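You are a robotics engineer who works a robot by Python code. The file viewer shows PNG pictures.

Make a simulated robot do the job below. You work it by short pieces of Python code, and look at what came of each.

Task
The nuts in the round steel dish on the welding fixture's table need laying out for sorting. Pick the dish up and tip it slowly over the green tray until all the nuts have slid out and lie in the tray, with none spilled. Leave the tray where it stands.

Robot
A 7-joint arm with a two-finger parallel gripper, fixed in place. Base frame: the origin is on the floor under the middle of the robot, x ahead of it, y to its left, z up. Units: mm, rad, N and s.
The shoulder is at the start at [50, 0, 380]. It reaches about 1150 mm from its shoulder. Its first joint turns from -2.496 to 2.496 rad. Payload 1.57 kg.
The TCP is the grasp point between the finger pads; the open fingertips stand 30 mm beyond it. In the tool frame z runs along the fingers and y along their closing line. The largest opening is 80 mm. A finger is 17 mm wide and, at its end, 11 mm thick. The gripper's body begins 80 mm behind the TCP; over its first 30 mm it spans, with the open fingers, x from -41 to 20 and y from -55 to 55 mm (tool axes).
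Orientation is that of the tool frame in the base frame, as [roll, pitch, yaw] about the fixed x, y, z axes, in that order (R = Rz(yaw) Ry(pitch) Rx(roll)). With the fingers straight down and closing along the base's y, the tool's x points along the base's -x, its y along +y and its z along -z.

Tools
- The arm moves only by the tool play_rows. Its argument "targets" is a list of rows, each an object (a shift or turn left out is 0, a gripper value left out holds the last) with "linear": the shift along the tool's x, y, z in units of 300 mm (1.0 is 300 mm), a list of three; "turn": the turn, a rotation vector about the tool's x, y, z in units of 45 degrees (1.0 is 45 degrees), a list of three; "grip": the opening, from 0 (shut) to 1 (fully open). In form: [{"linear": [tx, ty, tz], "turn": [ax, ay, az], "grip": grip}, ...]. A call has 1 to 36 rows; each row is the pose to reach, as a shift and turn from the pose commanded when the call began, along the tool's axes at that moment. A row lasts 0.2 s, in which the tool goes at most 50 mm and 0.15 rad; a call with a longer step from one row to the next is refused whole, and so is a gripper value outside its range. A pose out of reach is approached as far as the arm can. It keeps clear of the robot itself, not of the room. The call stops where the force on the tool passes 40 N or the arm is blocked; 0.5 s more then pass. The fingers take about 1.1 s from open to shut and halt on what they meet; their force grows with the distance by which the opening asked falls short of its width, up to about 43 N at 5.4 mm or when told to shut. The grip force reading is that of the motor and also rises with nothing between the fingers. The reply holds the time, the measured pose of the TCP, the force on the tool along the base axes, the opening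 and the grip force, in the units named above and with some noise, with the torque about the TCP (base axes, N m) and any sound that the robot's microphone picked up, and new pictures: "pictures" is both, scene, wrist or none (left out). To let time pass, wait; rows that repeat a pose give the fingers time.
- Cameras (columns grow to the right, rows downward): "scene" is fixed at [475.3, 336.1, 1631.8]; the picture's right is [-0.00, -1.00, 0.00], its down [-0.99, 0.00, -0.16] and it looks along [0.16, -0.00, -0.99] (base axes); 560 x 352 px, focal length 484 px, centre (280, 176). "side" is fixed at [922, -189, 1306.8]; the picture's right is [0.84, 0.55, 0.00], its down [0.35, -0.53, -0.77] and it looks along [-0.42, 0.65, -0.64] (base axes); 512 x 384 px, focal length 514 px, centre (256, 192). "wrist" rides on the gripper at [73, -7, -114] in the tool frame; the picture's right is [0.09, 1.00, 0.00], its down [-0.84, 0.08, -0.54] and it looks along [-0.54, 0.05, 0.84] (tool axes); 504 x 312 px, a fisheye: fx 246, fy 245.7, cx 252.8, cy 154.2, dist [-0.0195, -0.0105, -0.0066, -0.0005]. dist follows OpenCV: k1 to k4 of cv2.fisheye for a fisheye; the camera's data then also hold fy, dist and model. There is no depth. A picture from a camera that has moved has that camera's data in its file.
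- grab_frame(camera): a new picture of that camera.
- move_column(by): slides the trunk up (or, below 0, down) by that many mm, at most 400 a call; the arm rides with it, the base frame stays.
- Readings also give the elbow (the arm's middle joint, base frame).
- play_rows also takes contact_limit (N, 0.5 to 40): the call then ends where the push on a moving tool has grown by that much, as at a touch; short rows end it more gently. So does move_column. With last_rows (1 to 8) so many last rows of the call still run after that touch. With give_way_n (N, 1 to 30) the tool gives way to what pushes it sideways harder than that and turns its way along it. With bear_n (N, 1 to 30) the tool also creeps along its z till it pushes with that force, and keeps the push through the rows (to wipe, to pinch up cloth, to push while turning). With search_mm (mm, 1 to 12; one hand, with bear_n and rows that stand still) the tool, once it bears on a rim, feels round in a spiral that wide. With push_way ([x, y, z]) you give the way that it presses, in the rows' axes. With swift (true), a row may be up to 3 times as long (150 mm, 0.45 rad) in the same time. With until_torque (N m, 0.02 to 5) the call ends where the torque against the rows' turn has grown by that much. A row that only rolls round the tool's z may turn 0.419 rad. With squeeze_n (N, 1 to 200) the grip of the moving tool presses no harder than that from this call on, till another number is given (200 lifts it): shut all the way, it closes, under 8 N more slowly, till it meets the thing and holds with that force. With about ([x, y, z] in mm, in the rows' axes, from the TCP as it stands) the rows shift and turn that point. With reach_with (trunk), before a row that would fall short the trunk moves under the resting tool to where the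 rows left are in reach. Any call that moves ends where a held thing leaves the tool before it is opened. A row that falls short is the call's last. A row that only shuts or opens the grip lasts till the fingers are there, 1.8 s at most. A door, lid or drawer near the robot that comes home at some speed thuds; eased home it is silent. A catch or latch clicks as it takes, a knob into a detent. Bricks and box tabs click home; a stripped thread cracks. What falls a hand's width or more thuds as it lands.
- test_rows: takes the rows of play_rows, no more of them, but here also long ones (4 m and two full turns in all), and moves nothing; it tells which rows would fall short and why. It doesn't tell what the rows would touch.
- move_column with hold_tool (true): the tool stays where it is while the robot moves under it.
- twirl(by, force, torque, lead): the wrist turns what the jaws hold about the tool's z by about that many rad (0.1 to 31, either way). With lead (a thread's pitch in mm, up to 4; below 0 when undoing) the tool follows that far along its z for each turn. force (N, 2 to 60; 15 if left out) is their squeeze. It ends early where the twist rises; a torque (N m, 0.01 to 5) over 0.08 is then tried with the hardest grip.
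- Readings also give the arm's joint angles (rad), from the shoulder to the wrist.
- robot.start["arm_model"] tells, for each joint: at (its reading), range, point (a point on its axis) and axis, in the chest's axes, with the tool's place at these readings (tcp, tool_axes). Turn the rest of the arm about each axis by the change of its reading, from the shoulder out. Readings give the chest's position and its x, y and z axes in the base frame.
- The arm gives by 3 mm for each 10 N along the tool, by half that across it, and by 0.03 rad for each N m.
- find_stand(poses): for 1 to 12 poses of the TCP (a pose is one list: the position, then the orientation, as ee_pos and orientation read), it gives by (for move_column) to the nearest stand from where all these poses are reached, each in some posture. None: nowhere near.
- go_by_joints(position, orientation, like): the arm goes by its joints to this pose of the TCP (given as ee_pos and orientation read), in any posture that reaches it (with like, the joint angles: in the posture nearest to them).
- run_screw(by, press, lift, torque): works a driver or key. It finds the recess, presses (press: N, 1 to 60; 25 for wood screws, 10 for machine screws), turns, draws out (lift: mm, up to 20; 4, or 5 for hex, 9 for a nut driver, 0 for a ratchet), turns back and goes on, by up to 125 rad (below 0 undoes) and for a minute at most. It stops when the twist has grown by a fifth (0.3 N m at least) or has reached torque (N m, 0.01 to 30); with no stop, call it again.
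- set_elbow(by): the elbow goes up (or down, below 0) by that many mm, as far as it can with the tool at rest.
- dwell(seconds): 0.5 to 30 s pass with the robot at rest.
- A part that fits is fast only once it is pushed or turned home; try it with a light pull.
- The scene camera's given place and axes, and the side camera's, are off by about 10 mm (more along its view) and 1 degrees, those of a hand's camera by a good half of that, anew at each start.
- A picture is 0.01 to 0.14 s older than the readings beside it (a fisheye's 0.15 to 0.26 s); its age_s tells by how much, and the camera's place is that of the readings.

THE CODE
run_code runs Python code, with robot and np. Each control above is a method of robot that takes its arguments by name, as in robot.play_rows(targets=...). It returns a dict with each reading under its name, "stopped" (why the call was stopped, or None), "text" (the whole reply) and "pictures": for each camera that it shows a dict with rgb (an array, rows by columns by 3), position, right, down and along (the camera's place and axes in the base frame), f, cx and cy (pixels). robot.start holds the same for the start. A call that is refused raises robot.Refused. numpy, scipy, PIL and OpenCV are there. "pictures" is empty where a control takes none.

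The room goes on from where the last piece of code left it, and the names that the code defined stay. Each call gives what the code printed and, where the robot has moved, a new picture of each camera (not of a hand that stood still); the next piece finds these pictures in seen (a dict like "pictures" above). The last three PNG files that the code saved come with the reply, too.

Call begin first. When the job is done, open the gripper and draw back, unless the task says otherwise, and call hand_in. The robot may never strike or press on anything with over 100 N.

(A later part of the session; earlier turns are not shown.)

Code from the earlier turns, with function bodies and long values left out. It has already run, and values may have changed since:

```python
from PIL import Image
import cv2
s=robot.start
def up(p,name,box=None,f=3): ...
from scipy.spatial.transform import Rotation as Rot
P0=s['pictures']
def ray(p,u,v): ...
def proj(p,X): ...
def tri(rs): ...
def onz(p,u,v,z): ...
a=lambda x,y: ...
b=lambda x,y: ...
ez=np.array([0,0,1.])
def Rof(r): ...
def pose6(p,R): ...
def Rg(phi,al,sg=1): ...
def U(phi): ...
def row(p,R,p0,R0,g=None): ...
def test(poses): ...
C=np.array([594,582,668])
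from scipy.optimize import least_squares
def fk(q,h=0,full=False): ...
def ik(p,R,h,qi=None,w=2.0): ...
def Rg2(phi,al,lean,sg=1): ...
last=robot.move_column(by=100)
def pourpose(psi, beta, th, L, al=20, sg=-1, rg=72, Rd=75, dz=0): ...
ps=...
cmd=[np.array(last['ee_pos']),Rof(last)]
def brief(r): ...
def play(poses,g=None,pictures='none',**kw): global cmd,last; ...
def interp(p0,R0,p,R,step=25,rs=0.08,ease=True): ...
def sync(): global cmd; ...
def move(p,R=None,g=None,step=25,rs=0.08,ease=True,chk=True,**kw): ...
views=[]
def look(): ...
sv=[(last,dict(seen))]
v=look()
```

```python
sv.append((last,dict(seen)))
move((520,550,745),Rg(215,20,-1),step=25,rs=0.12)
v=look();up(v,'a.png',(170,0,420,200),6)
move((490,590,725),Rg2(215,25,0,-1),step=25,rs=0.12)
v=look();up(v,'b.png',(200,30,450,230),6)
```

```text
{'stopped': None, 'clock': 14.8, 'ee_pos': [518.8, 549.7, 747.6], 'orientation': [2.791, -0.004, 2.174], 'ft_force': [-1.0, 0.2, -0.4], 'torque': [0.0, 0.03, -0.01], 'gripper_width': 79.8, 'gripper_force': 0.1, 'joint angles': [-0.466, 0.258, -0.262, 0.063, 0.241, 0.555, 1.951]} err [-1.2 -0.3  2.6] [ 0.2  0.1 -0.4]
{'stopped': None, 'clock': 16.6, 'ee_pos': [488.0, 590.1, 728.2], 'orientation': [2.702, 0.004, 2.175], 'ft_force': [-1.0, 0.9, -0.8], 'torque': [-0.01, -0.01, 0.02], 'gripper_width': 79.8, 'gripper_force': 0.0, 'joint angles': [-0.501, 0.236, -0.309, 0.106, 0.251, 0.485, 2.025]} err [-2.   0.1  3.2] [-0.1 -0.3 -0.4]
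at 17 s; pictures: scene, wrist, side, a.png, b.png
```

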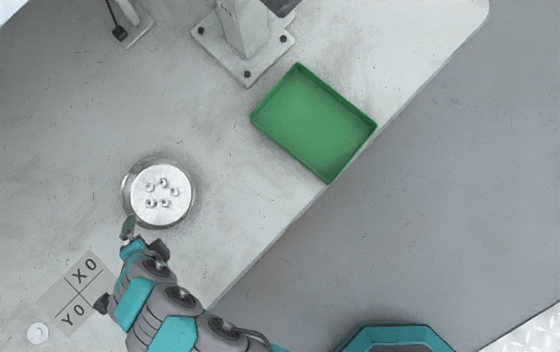

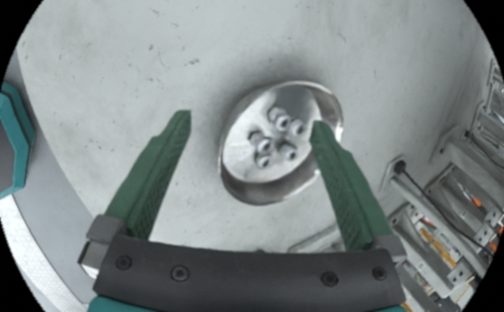

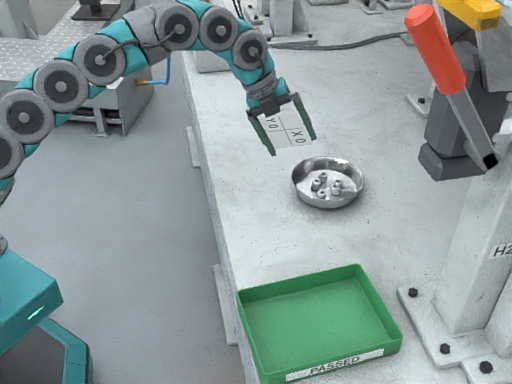

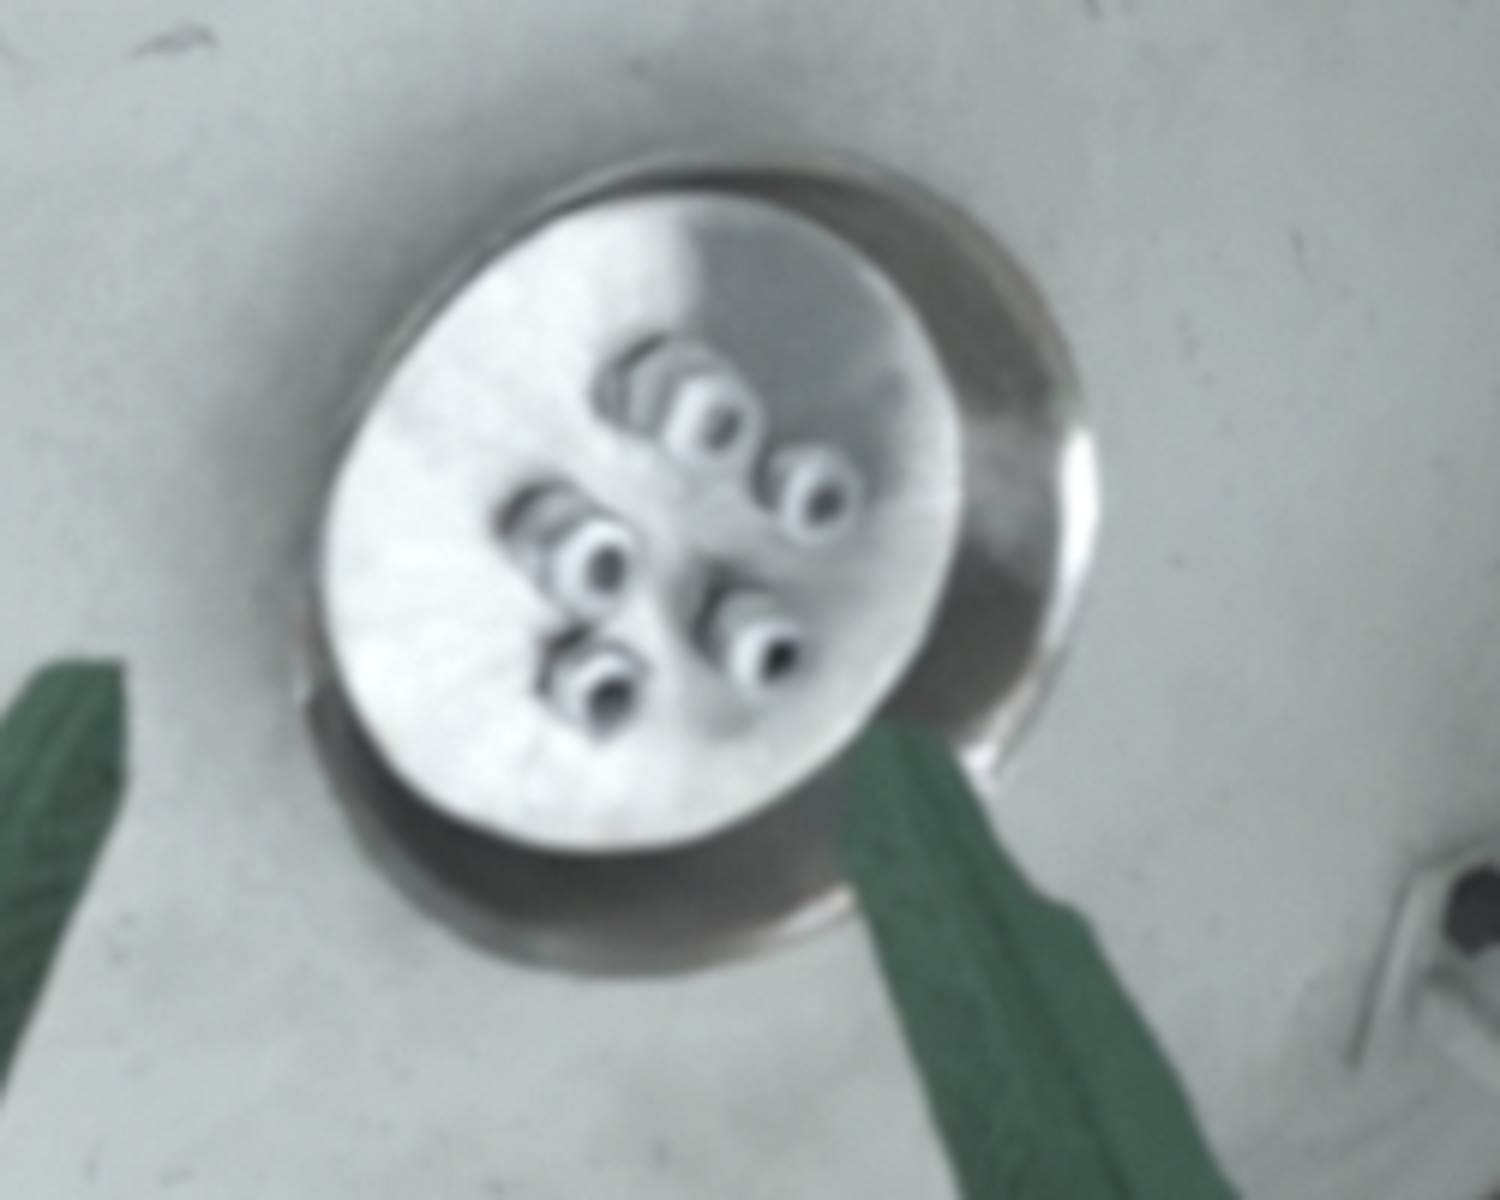

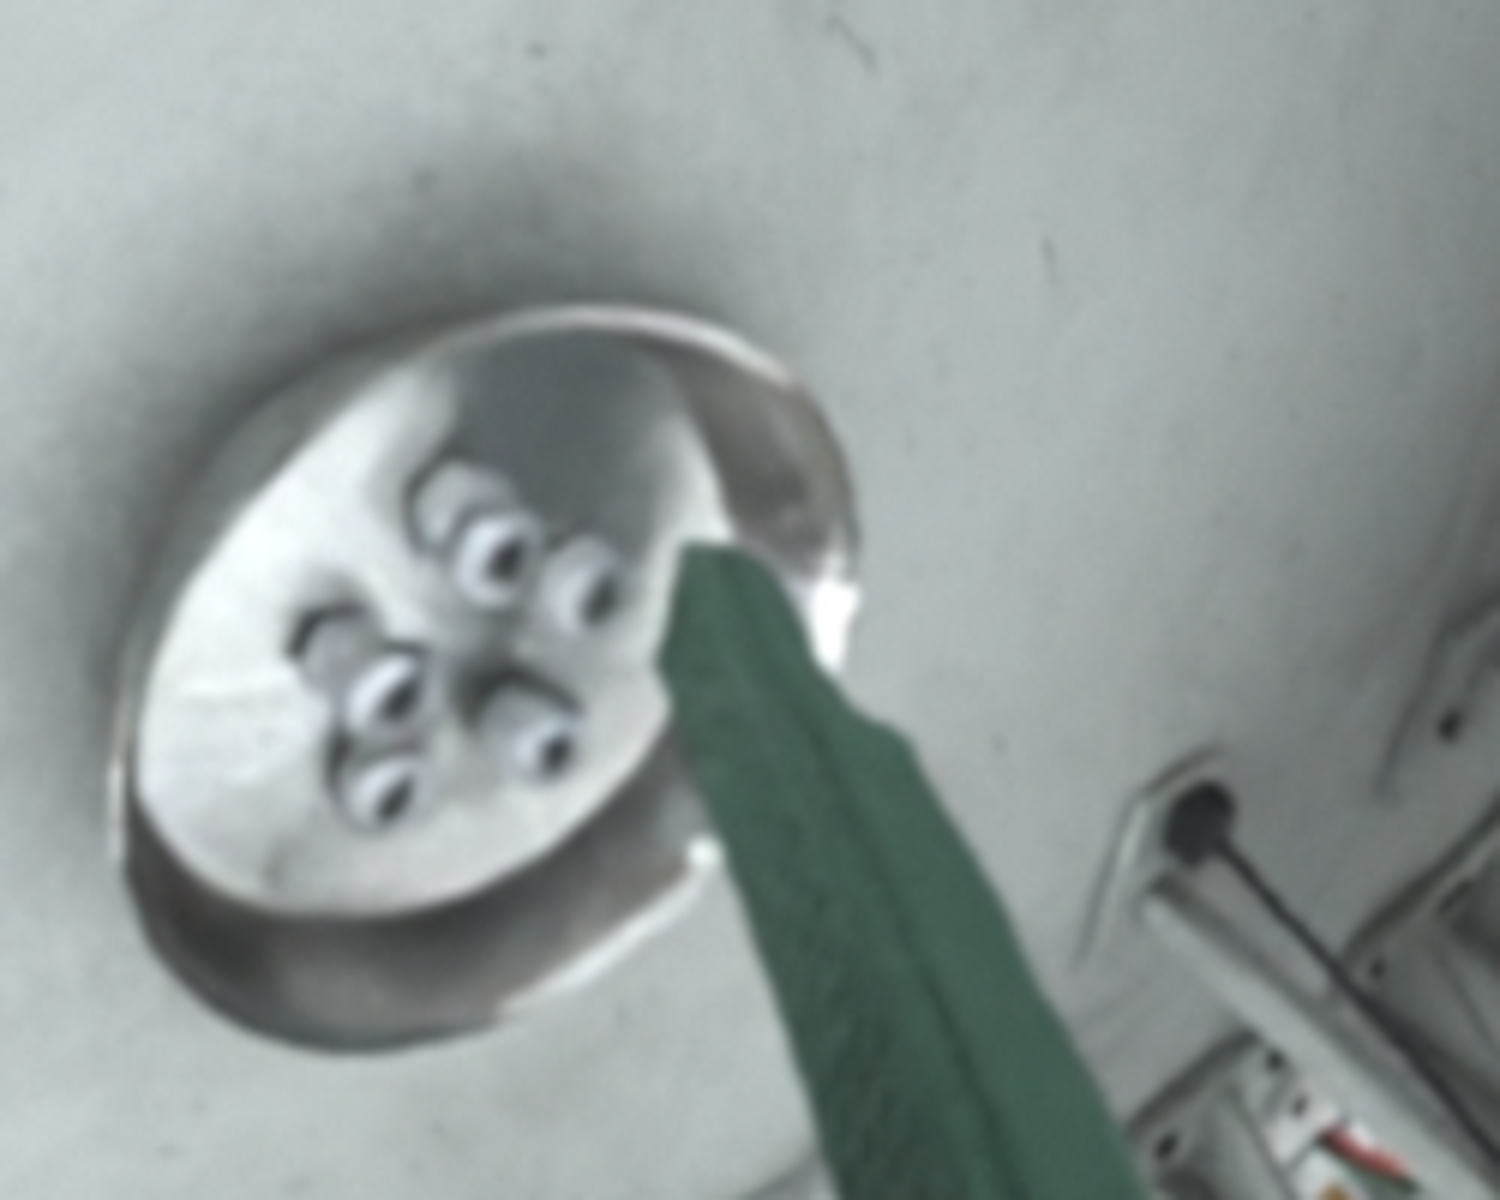

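```python
sv.append((last,dict(seen)))
def T(l,ox,oy,f): return np.array(l,float)/f+[ox,oy]
cams={'sc':P0['scene'],'sd':P0['side'],'w':P0['wrist']}
for i,v in enumerate(views): cams[i]=v
def adj(p,d):
    A=np.c_[p['right'],p['down'],p['along']]
    A2=A@Rot.from_rotvec(np.radians(d[3:6])).as_matrix()
    q=dict(p);q['position']=p['position']+A@d[:3];q['right'],q['down'],q['along']=A2.T
    return q
pobs={
'b1':{'sc':T((588,176),100,30,4),'sd':T((804,646),212,130,4),0:T((1173,78),0,0,3),1:T((1093,283),0,0,3),2:T((956,621),0,0,3)},
'b2':{'sc':T((734,34),100,30,4),'sd':T((931,871),212,130,4),0:T((1179,236),0,0,3),1:T((1096,422),0,0,3),2:T((941,712),0,0,3)},
'b3':{'sc':T((401,61),0,0,2),0:T((1272,45),0,0,3),1:T((1221,206),0,0,3)},
'b4':{'sd':T((1097,947),212,130,4),0:T((1211,262),0,0,3),1:T((1134,431),0,0,3),2:T((978,715),0,0,3)},
'knob':{'sc':T((239,66),0,0,2),2:T((1241,377),0,0,3),4:T((1198,820),200,30,6)},
'c1':{'sc':T((600,352),100,30,4),'sd':T((586,536),212,130,4),1:T((1012,245),0,0,3)},
'c2':{'sc':T((789,129),100,30,4),'sd':T((760,826),212,130,4),0:T((1142,247),0,0,3)},
'c3':{'sc':T((1109,382),100,30,4),'sd':T((207,980),212,130,4),0:T((855,448),0,0,3),1:T((751,670),0,0,3)},
'c4':{'sc':T((918,618),100,30,4),'sd':T((102,648),212,130,4),0:T((722,165),0,0,3),1:T((612,508),0,0,3)},
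'nA':{'sc':T((198,693),100,30,4),'sd':T((447,178),212,130,4),2:T((912,112),0,0,3),3:T((718,425),170,0,6),4:T((508,558),200,30,6)},
'nB':{'sc':T((253,691),100,30,4),'sd':T((421,205),212,130,4),2:T((870,167),0,0,3),3:T((607,568),170,0,6),4:T((398,692),200,30,6)},
'nC':{'sc':T((292,646),100,30,4),'sd':T((441,250),212,130,4),2:T((865,224),0,0,3),3:T((610,693),170,0,6),4:T((396,797),200,30,6)},
'nD':{'sc':T((250,610),100,30,4),'sd':T((494,224),212,130,4),2:T((935,213),0,0,3),3:T((779,657),170,0,6),4:T((556,750),200,30,6)},
'nE':{'sc':T((198,630),100,30,4),'sd':T((506,208),212,130,4),2:T((953,150),0,0,3),3:T((824,497),170,0,6),4:T((600,595),200,30,6)},
}
rim={3:T([(760,148),(900,180),(1020,270),(1085,400),(1100,500),(1070,640),(1000,770),(850,912),(740,958),(620,980),(500,960),(380,875),(310,740),(295,660)],170,0,6),
4:T([(590,305),(700,328),(800,385),(850,480),(860,570),(690,895),(600,965),(500,1020),(350,1052),(240,1030),(160,960),(120,860),(110,770)],200,30,6),
2:T([(900,5),(980,25),(1040,85),(1065,160),(1045,235),(990,305),(885,348),(810,320),(765,245),(750,180)],0,0,3),
'sc':T([(83,650),(130,545),(235,508),(335,550),(381,655),(340,755),(230,798),(125,755)],100,30,4),
'sd':T([(318,185),(360,128),(455,103),(550,128),(607,200),(570,260),(470,283),(370,255)],212,130,4)}
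flo={3:T([(690,192),(800,220),(900,305),(958,430),(955,540),(910,665),(780,795),(680,840),(590,852),(480,830),(380,750),(330,640),(325,540)],170,0,6),
4:T([(690,430),(725,520),(660,730),(560,840),(450,902),(330,917),(220,885),(150,815)],200,30,6),
2:T([(885,27),(960,55),(1000,120),(1000,200),(950,272),(865,302),(795,275),(760,210)],0,0,3),
'sc':T([(122,655),(160,568),(250,536),(330,575),(366,660),(325,748),(240,782),(155,745)],100,30,4),
'sd':T([(370,190),(450,158),(530,180),(575,225)],212,130,4)}
names=list(pobs)
X0=[tri([ray(cams[c],*uv) for c,uv in pobs[n].items()])[0] for n in names]
ang=np.linspace(0,2*np.pi,361)
def circ(c,r,z): return np.c_[c[0]+r*np.cos(ang),c[1]+r*np.sin(ang),np.full_like(ang,z)]
def cd(P,uv):
    out=[]
    for w in uv:
        i=np.argmin(np.linalg.norm(P[:-1]-w,axis=1));t=P[i+1]-P[i];t/=np.linalg.norm(t);d=w-P[i]
        out.append(t[0]*d[1]-t[1]*d[0])
    return out
def getc(x): return {k:adj(p,x[0:6] if k=='sc' else x[6:12] if k=='sd' else x[12:18]) for k,p in cams.items()}
tips=np.array([[8.5,-40,30],[8.5,40,30]])@Rof(s).T+s['ee_pos']
tipuv=T([(572,331),(945,362)],0,0,3)
def res(x):
    c=getc(x);r=[]
    r+=list(x[0:3]/8)+list(x[3:6]/0.7)+list(x[6:9]/8)+list(x[9:12]/0.7)+list(x[12:15]/4)+list(x[15:18]/0.4)
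    cx,cy,r1,z1,r2,z2=x[18:24]
    for k,uv in rim.items(): r+=cd(proj(c[k],circ((cx,cy),r1,z1)),uv)
    for k,uv in flo.items(): r+=cd(proj(c[k],circ((cx,cy),r2,z2)),uv)
    for i,n in enumerate(names):
        for k,uv in pobs[n].items(): r+=list(proj(c[k],x[24+3*i:27+3*i])[0]-uv)
    r+=list((proj(c['w'],tips)-tipuv).ravel()/2)
    return np.array(r)
x0=np.r_[np.zeros(18),594,582,75,661,62,634,np.ravel(X0)]
sol=least_squares(res,x0,loss='soft_l1');x=sol.x
print('rms',np.sqrt(np.mean(sol.fun**2)));print(x[:6],x[6:12],x[12:18]);print('dish',x[18:24])
for i,n in enumerate(names):print(n,x[24+3*i:27+3*i])
print(proj(getc(x)['w'],tips),proj(cams['w'],tips),tipuv)
```

```text
rms 0.6403314030922237
[-2.4 -1.7 10.4 -0.6 -0.3  0.3] [ 6.4  2.5 -8.7  0.2 -0.5  0. ] [ 0.  -0.3  0.9  0.1  0.2  0.1]
dish [587.3 589.7  74.6 655.8  63.4 628.3]
b1 [840.1 412.  637.8]
b2 [918.1 334.1 638.2]
b3 [940.  511.9 638.2]
b4 [978.1 337.9 635.6]
knob [939.1 688.3 632.4]
c1 [742.6 404.7 655.4]
c2 [858.8 305.9 654. ]
c3 [721.8 142.4 652.4]
c4 [602.5 242.1 652.8]
nA [569.1 609.7 644.4]
nB [569.3 580.2 644.2]
nC [591.  562.  636.4]
nD [609.3 585.6 644.4]
nE [602.2 614.  634.9]
[[191.7 110.3]
 [314.5 120.5]] [[193.1 109.5]
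 [315.3 119.9]] [[190.7 110.3]
 [315.  120.7]]
at 17 s; pictures: none, as the robot has not moved
```

```python
xb=x.copy()
DC=np.array([xb[18],xb[19],0]);PHI=215;AL=18
Rgr=Rg(PHI,AL,-1)
pg=DC+75.9*U(PHI)+[0,0,663.5]
def cal(p,k): return adj(p,xb[0:6] if k=='scene' else xb[6:12] if k=='side' else xb[12:18])
def overlay(p,k,curves,name,box=None,f=4):
    q=cal(p,k);im=Image.fromarray(p['rgb'])
    if box is None: box=(0,0,im.width,im.height)
    im=im.crop(box);im=np.array(im.resize((im.width*f,im.height*f),Image.BICUBIC))
    for c in curves:
        for u in (proj(q,c)-box[:2])*f: cv2.circle(im,(int(u[0]),int(u[1])),2,(255,0,0),-1)
    Image.fromarray(im).save(name)
move(pg-Rgr[:,2]*60,Rgr,g=22/80,step=15)
move(pg-Rgr[:,2]*32,Rgr,step=8)
v=look()
dc=[circ(DC,74.6,655.8)[::6],circ(DC,63.4,628.3)[::6]]
overlay(v,'wrist',dc,'a.png',(170,30,420,230),6)
p=robot.grab_frame(camera='side')['pictures']['side'];overlay(p,'side',dc,'b.png',(250,110,380,220),8)
```

```text
{'stopped': None, 'clock': 18.6, 'ee_pos': [509.3, 534.9, 721.6], 'orientation': [2.822, 0.001, 2.175], 'ft_force': [-0.4, -0.2, 0.7], 'torque': [0.01, 0.01, 0.02], 'gripper_width': 22.2, 'gripper_force': 0.1, 'joint angles': [-0.482, 0.227, -0.264, 0.127, 0.29, 0.511, 1.904]} err [-0.7 -0.6  1. ] [ 0.1 -0.3 -0.4]
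{'stopped': None, 'clock': 20.8, 'ee_pos': [515.7, 542.2, 695.4], 'orientation': [2.823, 0.001, 2.177], 'ft_force': [-0.6, 0.7, 0.9], 'torque': [-0.01, -0.01, -0.01], 'gripper_width': 22.2, 'gripper_force': 0.0, 'joint angles': [-0.483, 0.234, -0.272, 0.14, 0.286, 0.489, 1.904]} err [-1.4  1.7  1.5] [ 0.1 -0.2 -0.3]
at 21 s; pictures: scene, wrist, side, a.png, b.png
```

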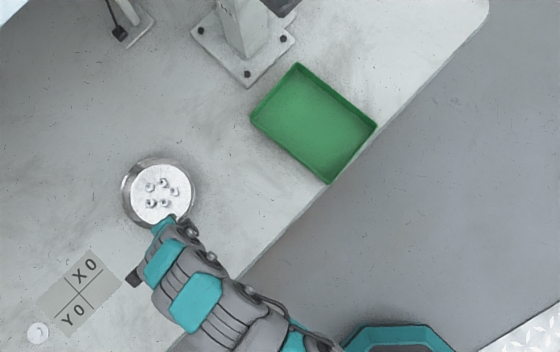

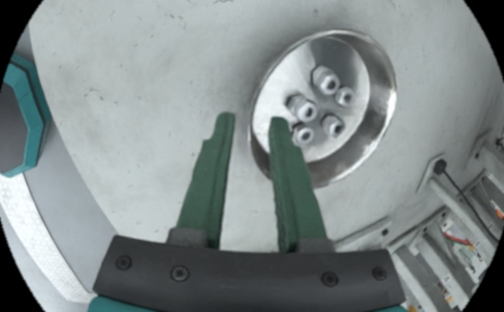

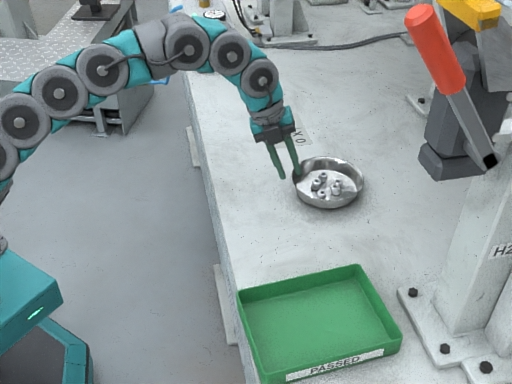

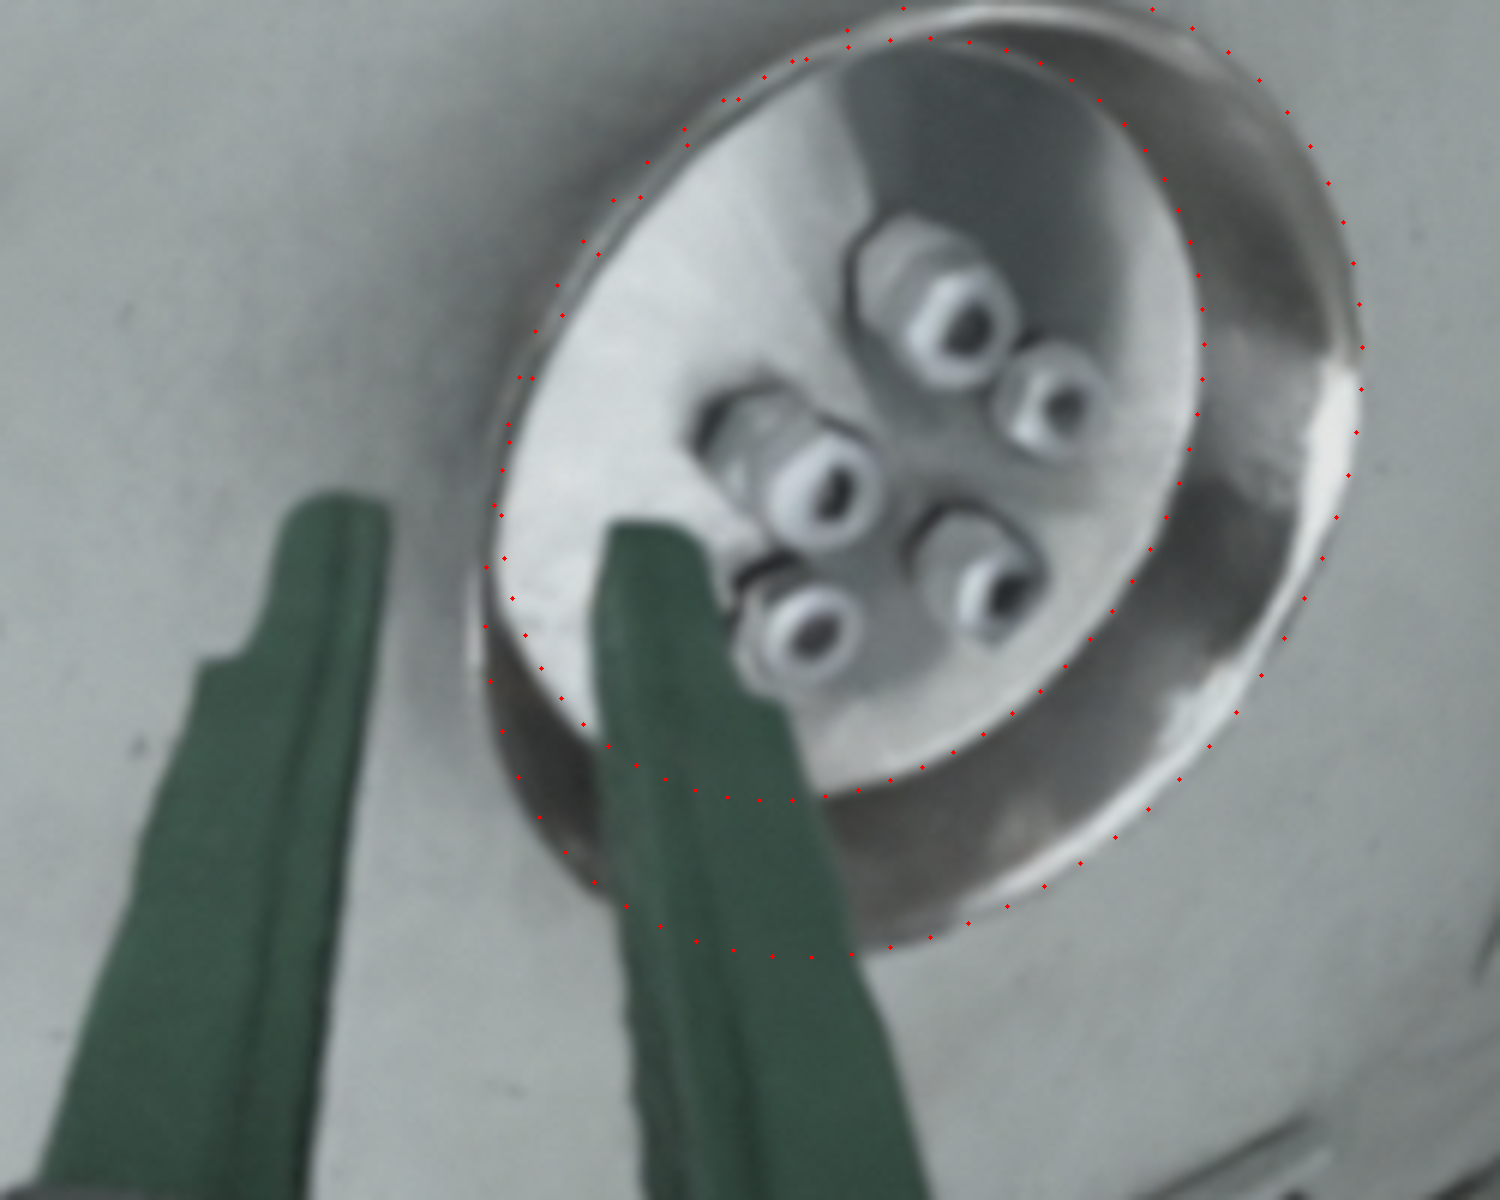

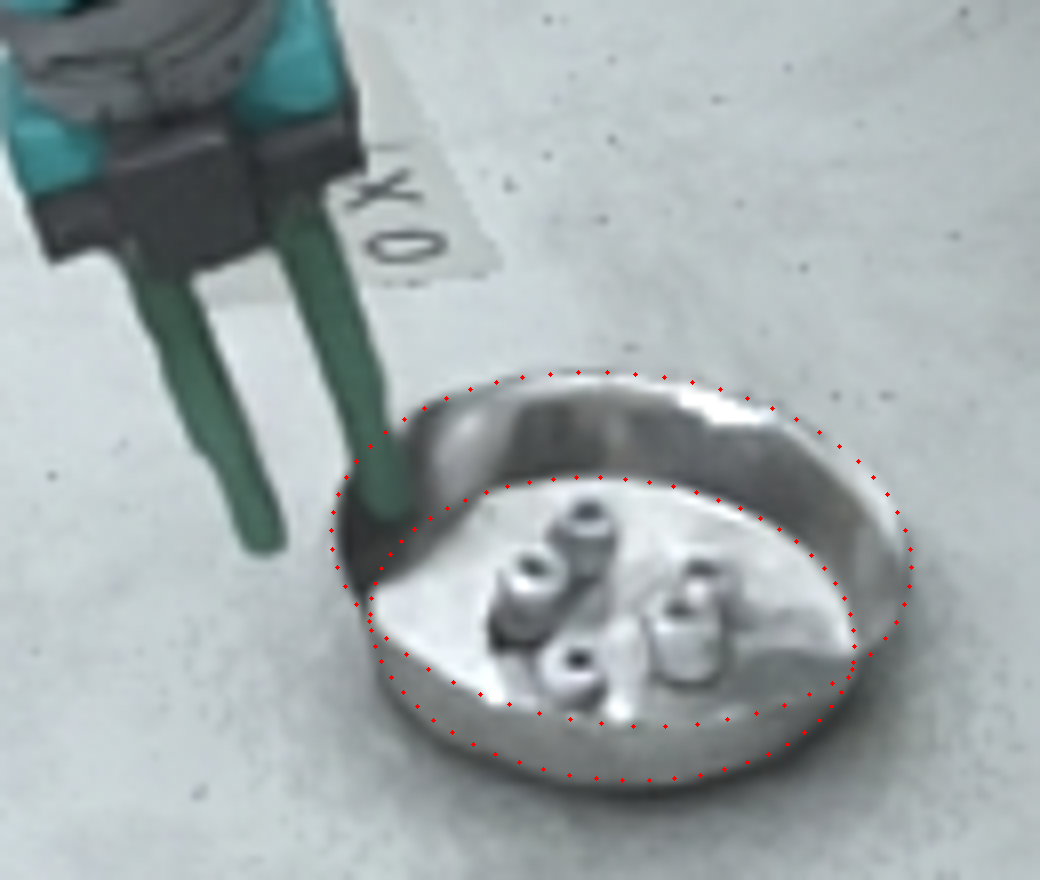

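```python
pg=DC+76.5*U(PHI)+[0,0,663.0]
move(pg,Rgr,step=3,ease=False,contact_limit=3)
v=look();r=robot.dwell(seconds=1.5);print(r['text']);f0=r
overlay(v,'wrist',dc,'a.png',(190,0,440,200),6)
p=robot.grab_frame(camera='side')['pictures']['side'];overlay(p,'side',dc,'b.png',(250,110,380,220),8)
```

```text
{'stopped': None, 'clock': 23.9, 'ee_pos': [524.5, 546.8, 664.3], 'orientation': [2.821, 0.002, 2.174], 'ft_force': [0.0, -0.7, 0.7], 'torque': [0.03, -0.03, 0.01], 'gripper_width': 22.2, 'gripper_force': 0.0, 'joint angles': [-0.482, 0.243, -0.279, 0.152, 0.284, 0.463, 1.901]} err [-0.2  1.   1.3] [ 0.1 -0.4 -0.4]
clock: 25.9
ee_pos: [524.4, 546.8, 664.6]
orientation: [2.821, 0.0, 2.174]
ft_force: [0.3, 1.1, -0.2]
mean force: [-0.26, 0.08, 0.06]
torque: [-0.01, -0.02, 0.02]
gripper_width: 22.2
gripper_force: 0.0
joint angles: [-0.482, 0.243, -0.279, 0.152, 0.284, 0.463, 1.901]
elbow: [281.4, 306.5, 934.2]
trunk travel left (down, up): [-200.0, 10.0]
chest position: [17.3, 2.5, 569.2]
chest axes: [[0.9995, -0.0001, -0.031], [0.0, 1.0, -0.0034], [0.031, 0.0034, 0.9995]]
at 26 s; pictures: scene, wrist, side, a.png, b.png
```

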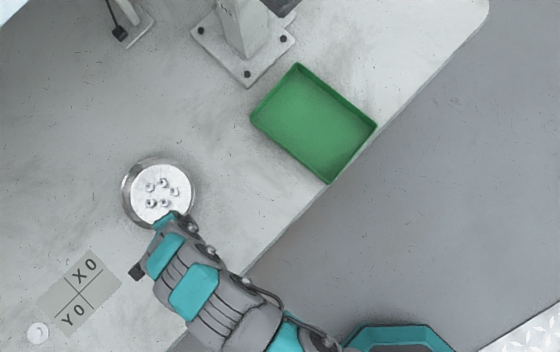

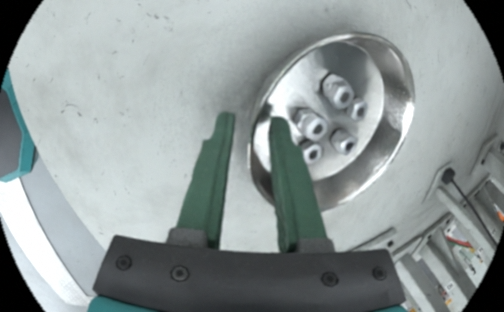

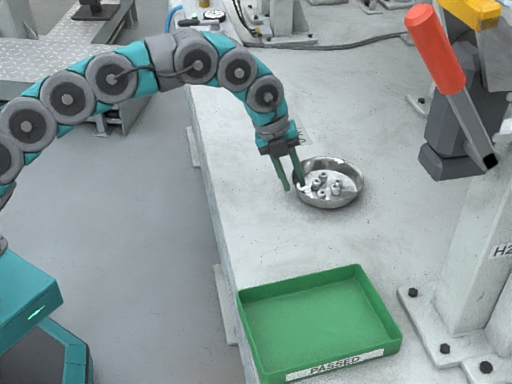

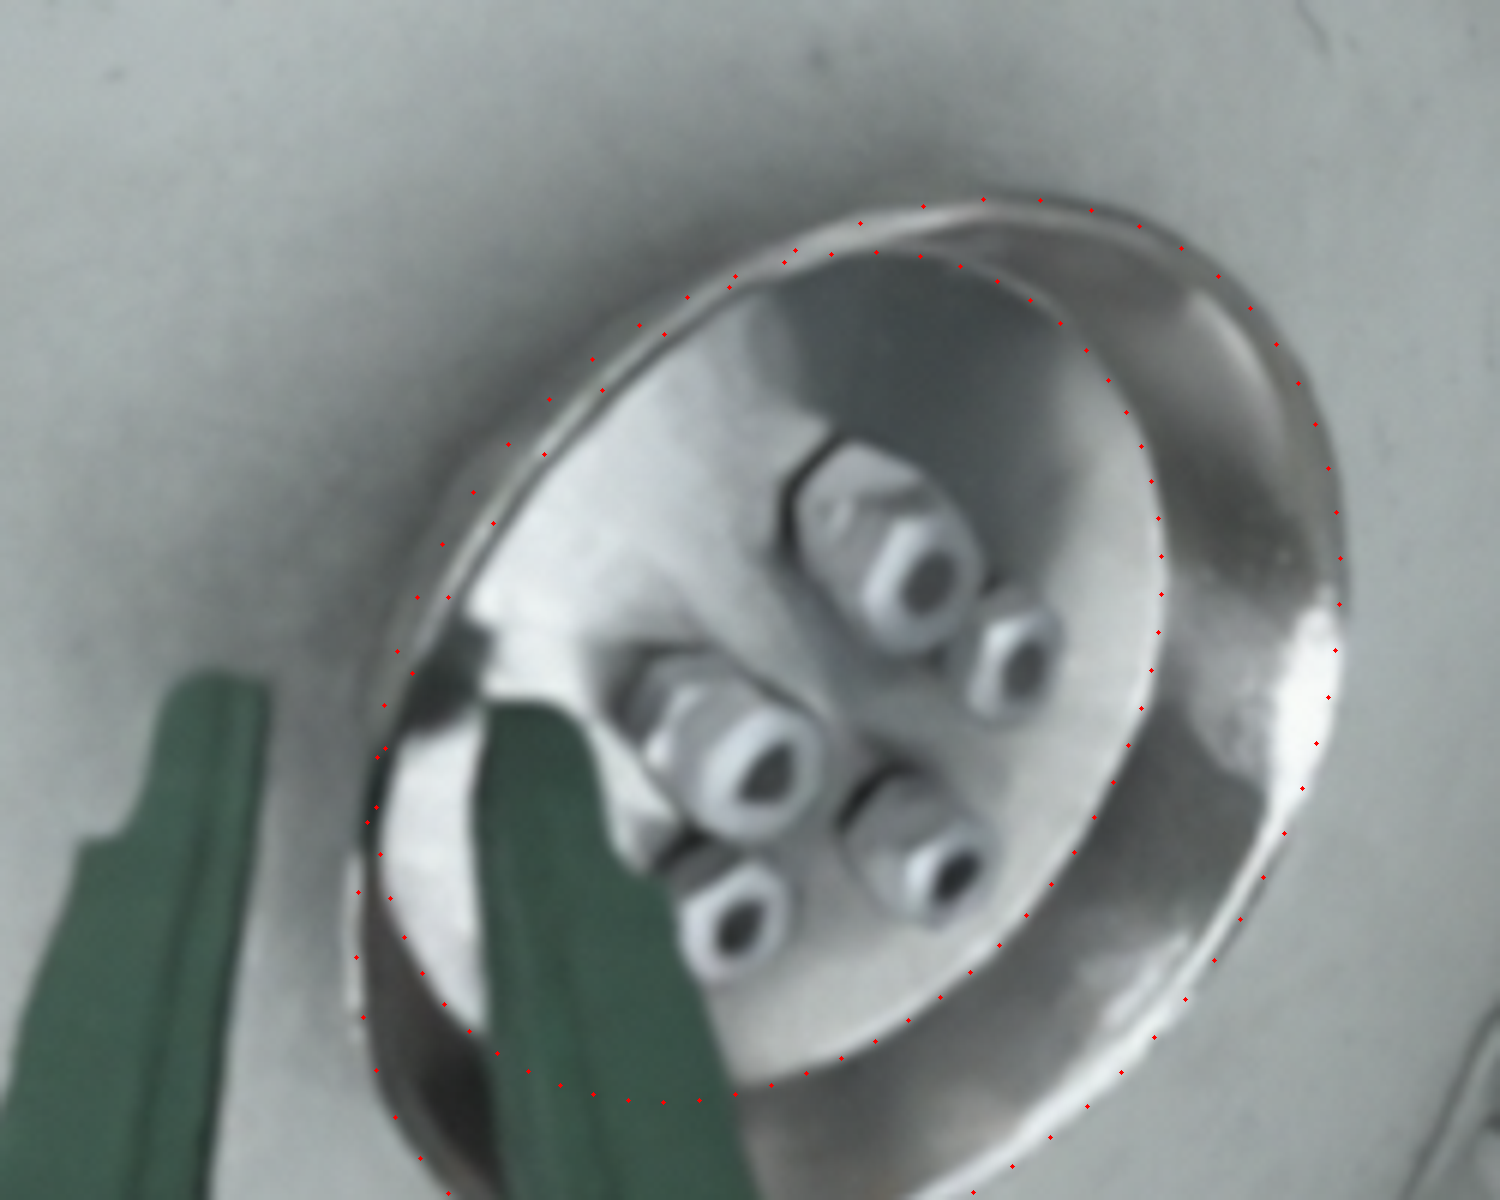

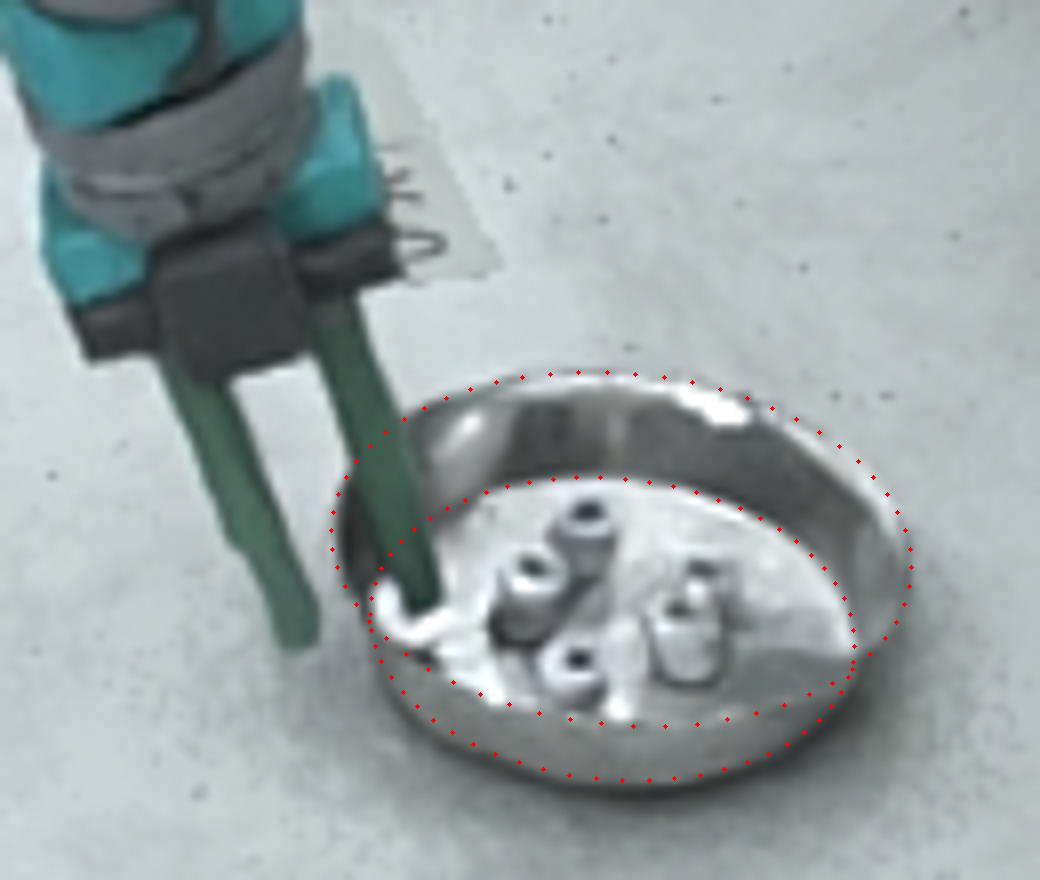

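```python
r=play([tuple(cmd)]*3,g=13/80);print(brief(r))
move(cmd[0]+Rgr[:,2]*2.5,Rgr,step=1,ease=False,contact_limit=3)
p0,R0=cmd
rows=[row(p0,R0,p0,R0,g) for g in [9/80,6/80,3/80,0,0,0,0]]
last=robot.play_rows(targets=rows);print(last['text'])
v=look();r=robot.dwell(seconds=1.0);print(r['text']);rgrasp=r
overlay(v,'wrist',dc,'a.png',(190,0,440,200),6)
p=robot.grab_frame(camera='side')['pictures']['side'];overlay(p,'side',dc,'b.png',(250,110,380,220),8)
```

```text
{'stopped': None, 'clock': 26.8, 'ee_pos': [524.4, 546.6, 664.3], 'orientation': [2.823, 0.001, 2.181], 'ft_force': [0.5, 0.9, -0.7], 'torque': [-0.06, 0.0, -0.05], 'gripper_width': 13.4, 'gripper_force': 0.1, 'joint angles': [-0.482, 0.243, -0.279, 0.154, 0.286, 0.463, 1.894]}
{'stopped': None, 'clock': 27.8, 'ee_pos': [524.4, 546.0, 662.3], 'orientation': [2.823, 0.001, 2.181], 'ft_force': [0.2, -0.4, -0.2], 'torque': [0.01, 0.01, 0.0], 'gripper_width': 13.4, 'gripper_force': 0.0, 'joint angles': [-0.482, 0.243, -0.279, 0.154, 0.286, 0.461, 1.894]} err [-0.9 -0.3  1.7] [ 0.1 -0.2 -0. ]
clock: 30.6
ee_pos: [523.7, 546.3, 663.2]
orientation: [2.816, 0.003, 2.184]
ft_force: [-1.1, 3.2, 2.5]
mean force: [-0.2, 1.05, 0.89]
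torque: [0.07, -0.3, 0.24]
gripper_width: 2.5
gripper_force: 42.9
joint angles: [-0.48, 0.241, -0.279, 0.157, 0.288, 0.457, 1.888]
elbow: [282.3, 309.0, 936.5]
joints allow a turn about the tool's z of: [1.047, -5.061]
trunk travel left (down, up): [-200.0, 10.0]
chest position: [17.1, 2.6, 569.3]
chest axes: [[0.9995, -0.0001, -0.0306], [-0.0001, 1.0, -0.0035], [0.0306, 0.0035, 0.9995]]
clock: 32.1
ee_pos: [523.7, 546.3, 663.2]
orientation: [2.816, 0.003, 2.184]
ft_force: [-1.6, 2.0, 2.4]
mean force: [-1.13, 2.38, 2.41]
torque: [0.03, -0.29, 0.28]
gripper_width: 2.5
gripper_force: 43.1
joint angles: [-0.48, 0.241, -0.279, 0.157, 0.288, 0.457, 1.888]
elbow: [282.3, 309.0, 936.5]
trunk travel left (down, up): [-200.0, 10.0]
chest position: [17.1, 2.5, 569.3]
chest axes: [[0.9995, -0.0001, -0.0306], [0.0, 1.0, -0.0034], [0.0306, 0.0034, 0.9995]]
at 32 s; pictures: scene, wrist, side, a.png, b.png
```

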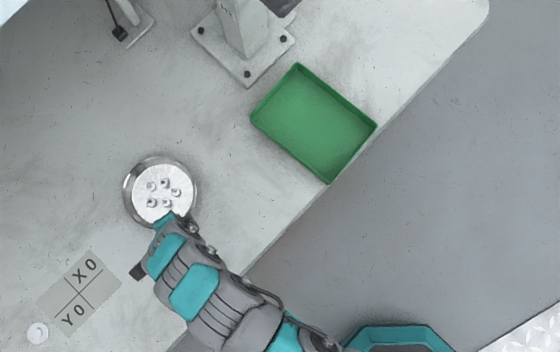

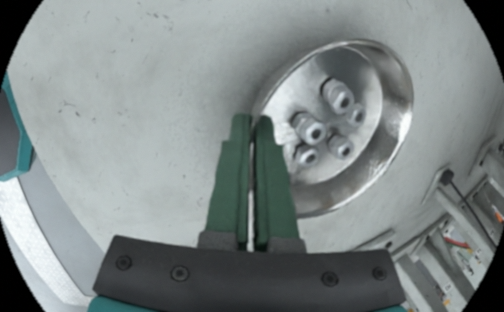

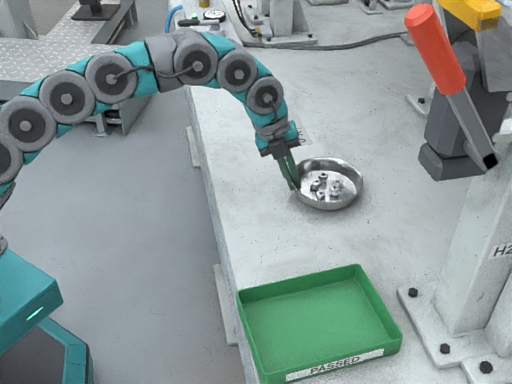

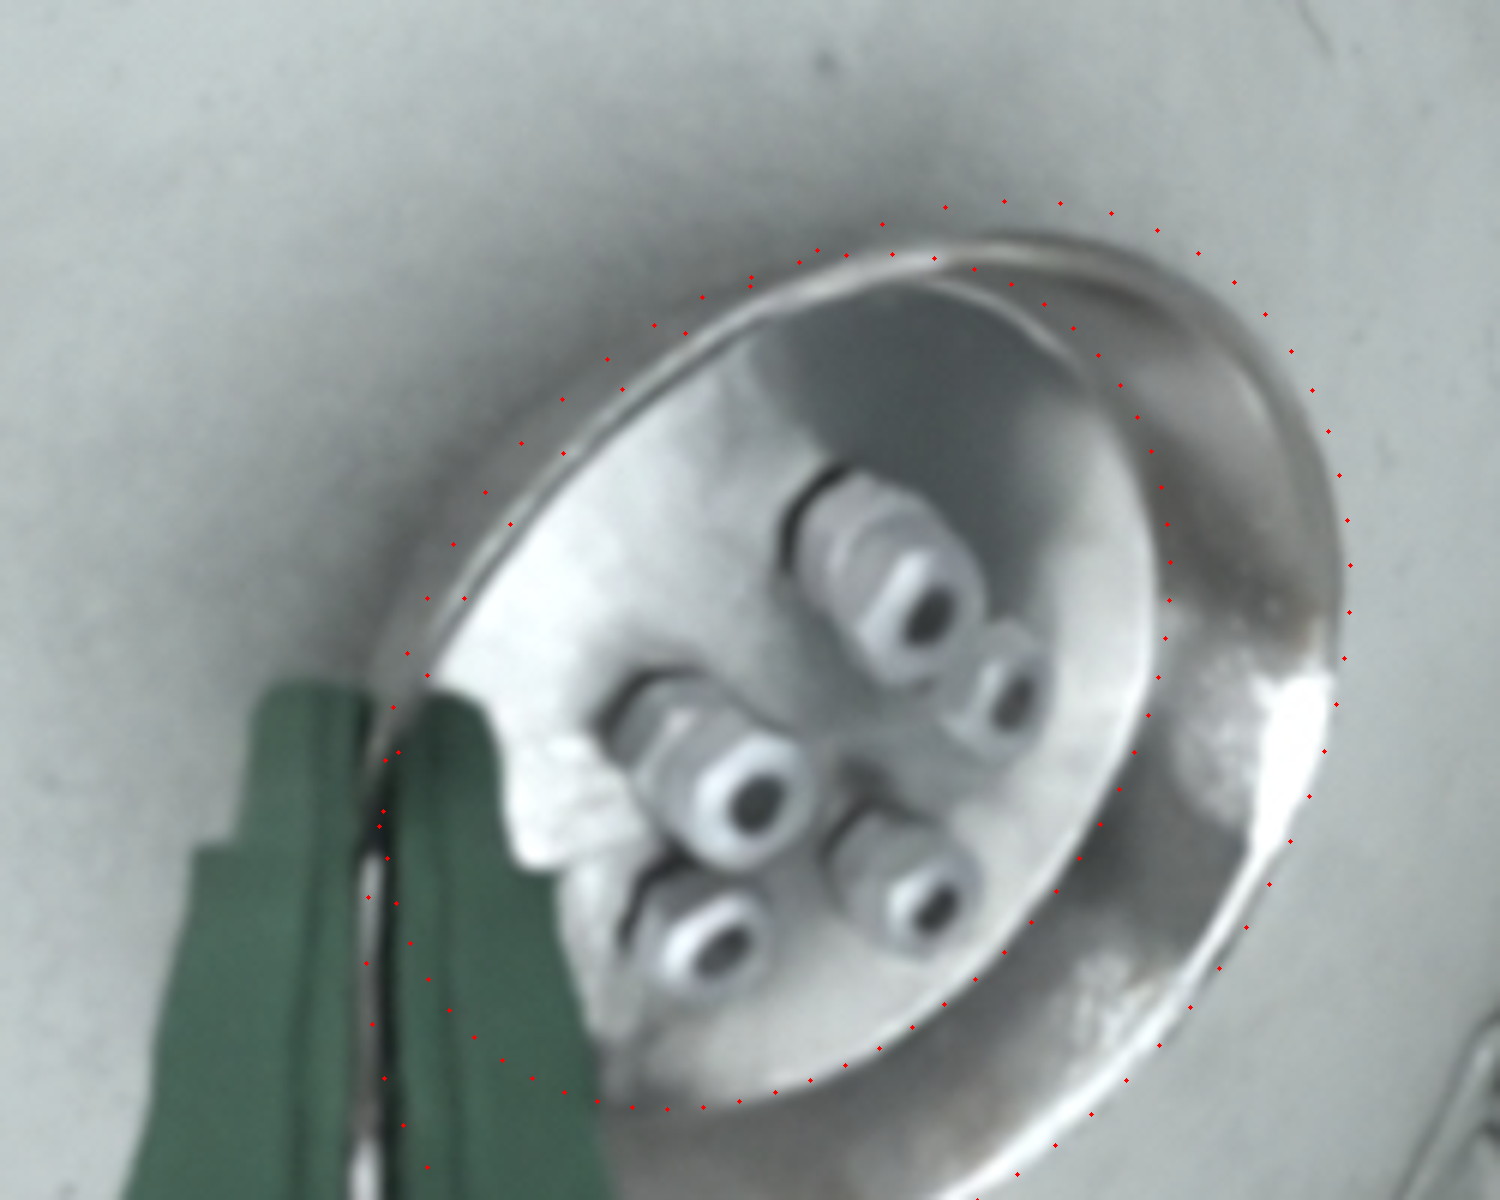

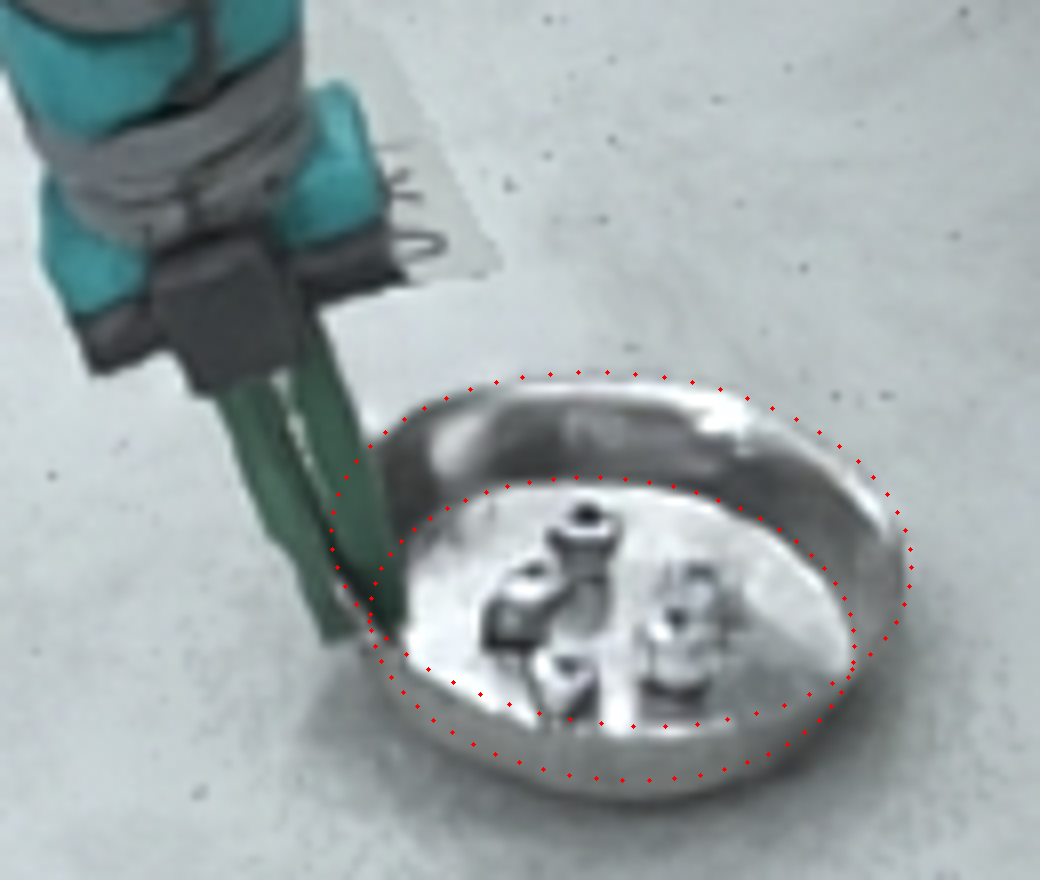

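```python
pgrasp=cmd[0].copy()
move(cmd[0]+[0,0,25],Rgr,step=3)
v=look();r=robot.dwell(seconds=2);print(r['text']);rl=r;vl=v
up(v,'a.png',(190,0,440,240),5)
p=robot.grab_frame(camera='side')['pictures']['side'];up(p,'b.png',(250,110,380,220),8);pl=p
```

```text
{'stopped': None, 'clock': 35.0, 'ee_pos': [524.6, 546.6, 686.8], 'orientation': [2.825, 0.0, 2.174], 'ft_force': [0.2, -0.3, -3.8], 'torque': [-0.11, 0.23, 0.06], 'gripper_width': 2.5, 'gripper_force': 42.7, 'joint angles': [-0.478, 0.248, -0.269, 0.126, 0.267, 0.494, 1.913]} err [-0.7  0.3  1.2] [ 0.1 -0.1 -0.4]
clock: 37.5
ee_pos: [524.5, 546.4, 686.9]
orientation: [2.825, 0.001, 2.176]
ft_force: [-0.4, 0.5, -3.6]
mean force: [0.25, 0.01, -3.88]
torque: [-0.13, 0.24, 0.03]
gripper_width: 2.5
gripper_force: 42.8
joint angles: [-0.478, 0.248, -0.269, 0.126, 0.267, 0.492, 1.911]
elbow: [287.1, 307.0, 939.7]
trunk travel left (down, up): [-200.0, 10.0]
chest position: [17.5, 2.7, 569.2]
chest axes: [[0.9995, -0.0001, -0.0313], [0.0, 1.0, -0.0038], [0.0313, 0.0037, 0.9995]]
at 38 s; pictures: scene, wrist, side, a.png, b.png
```

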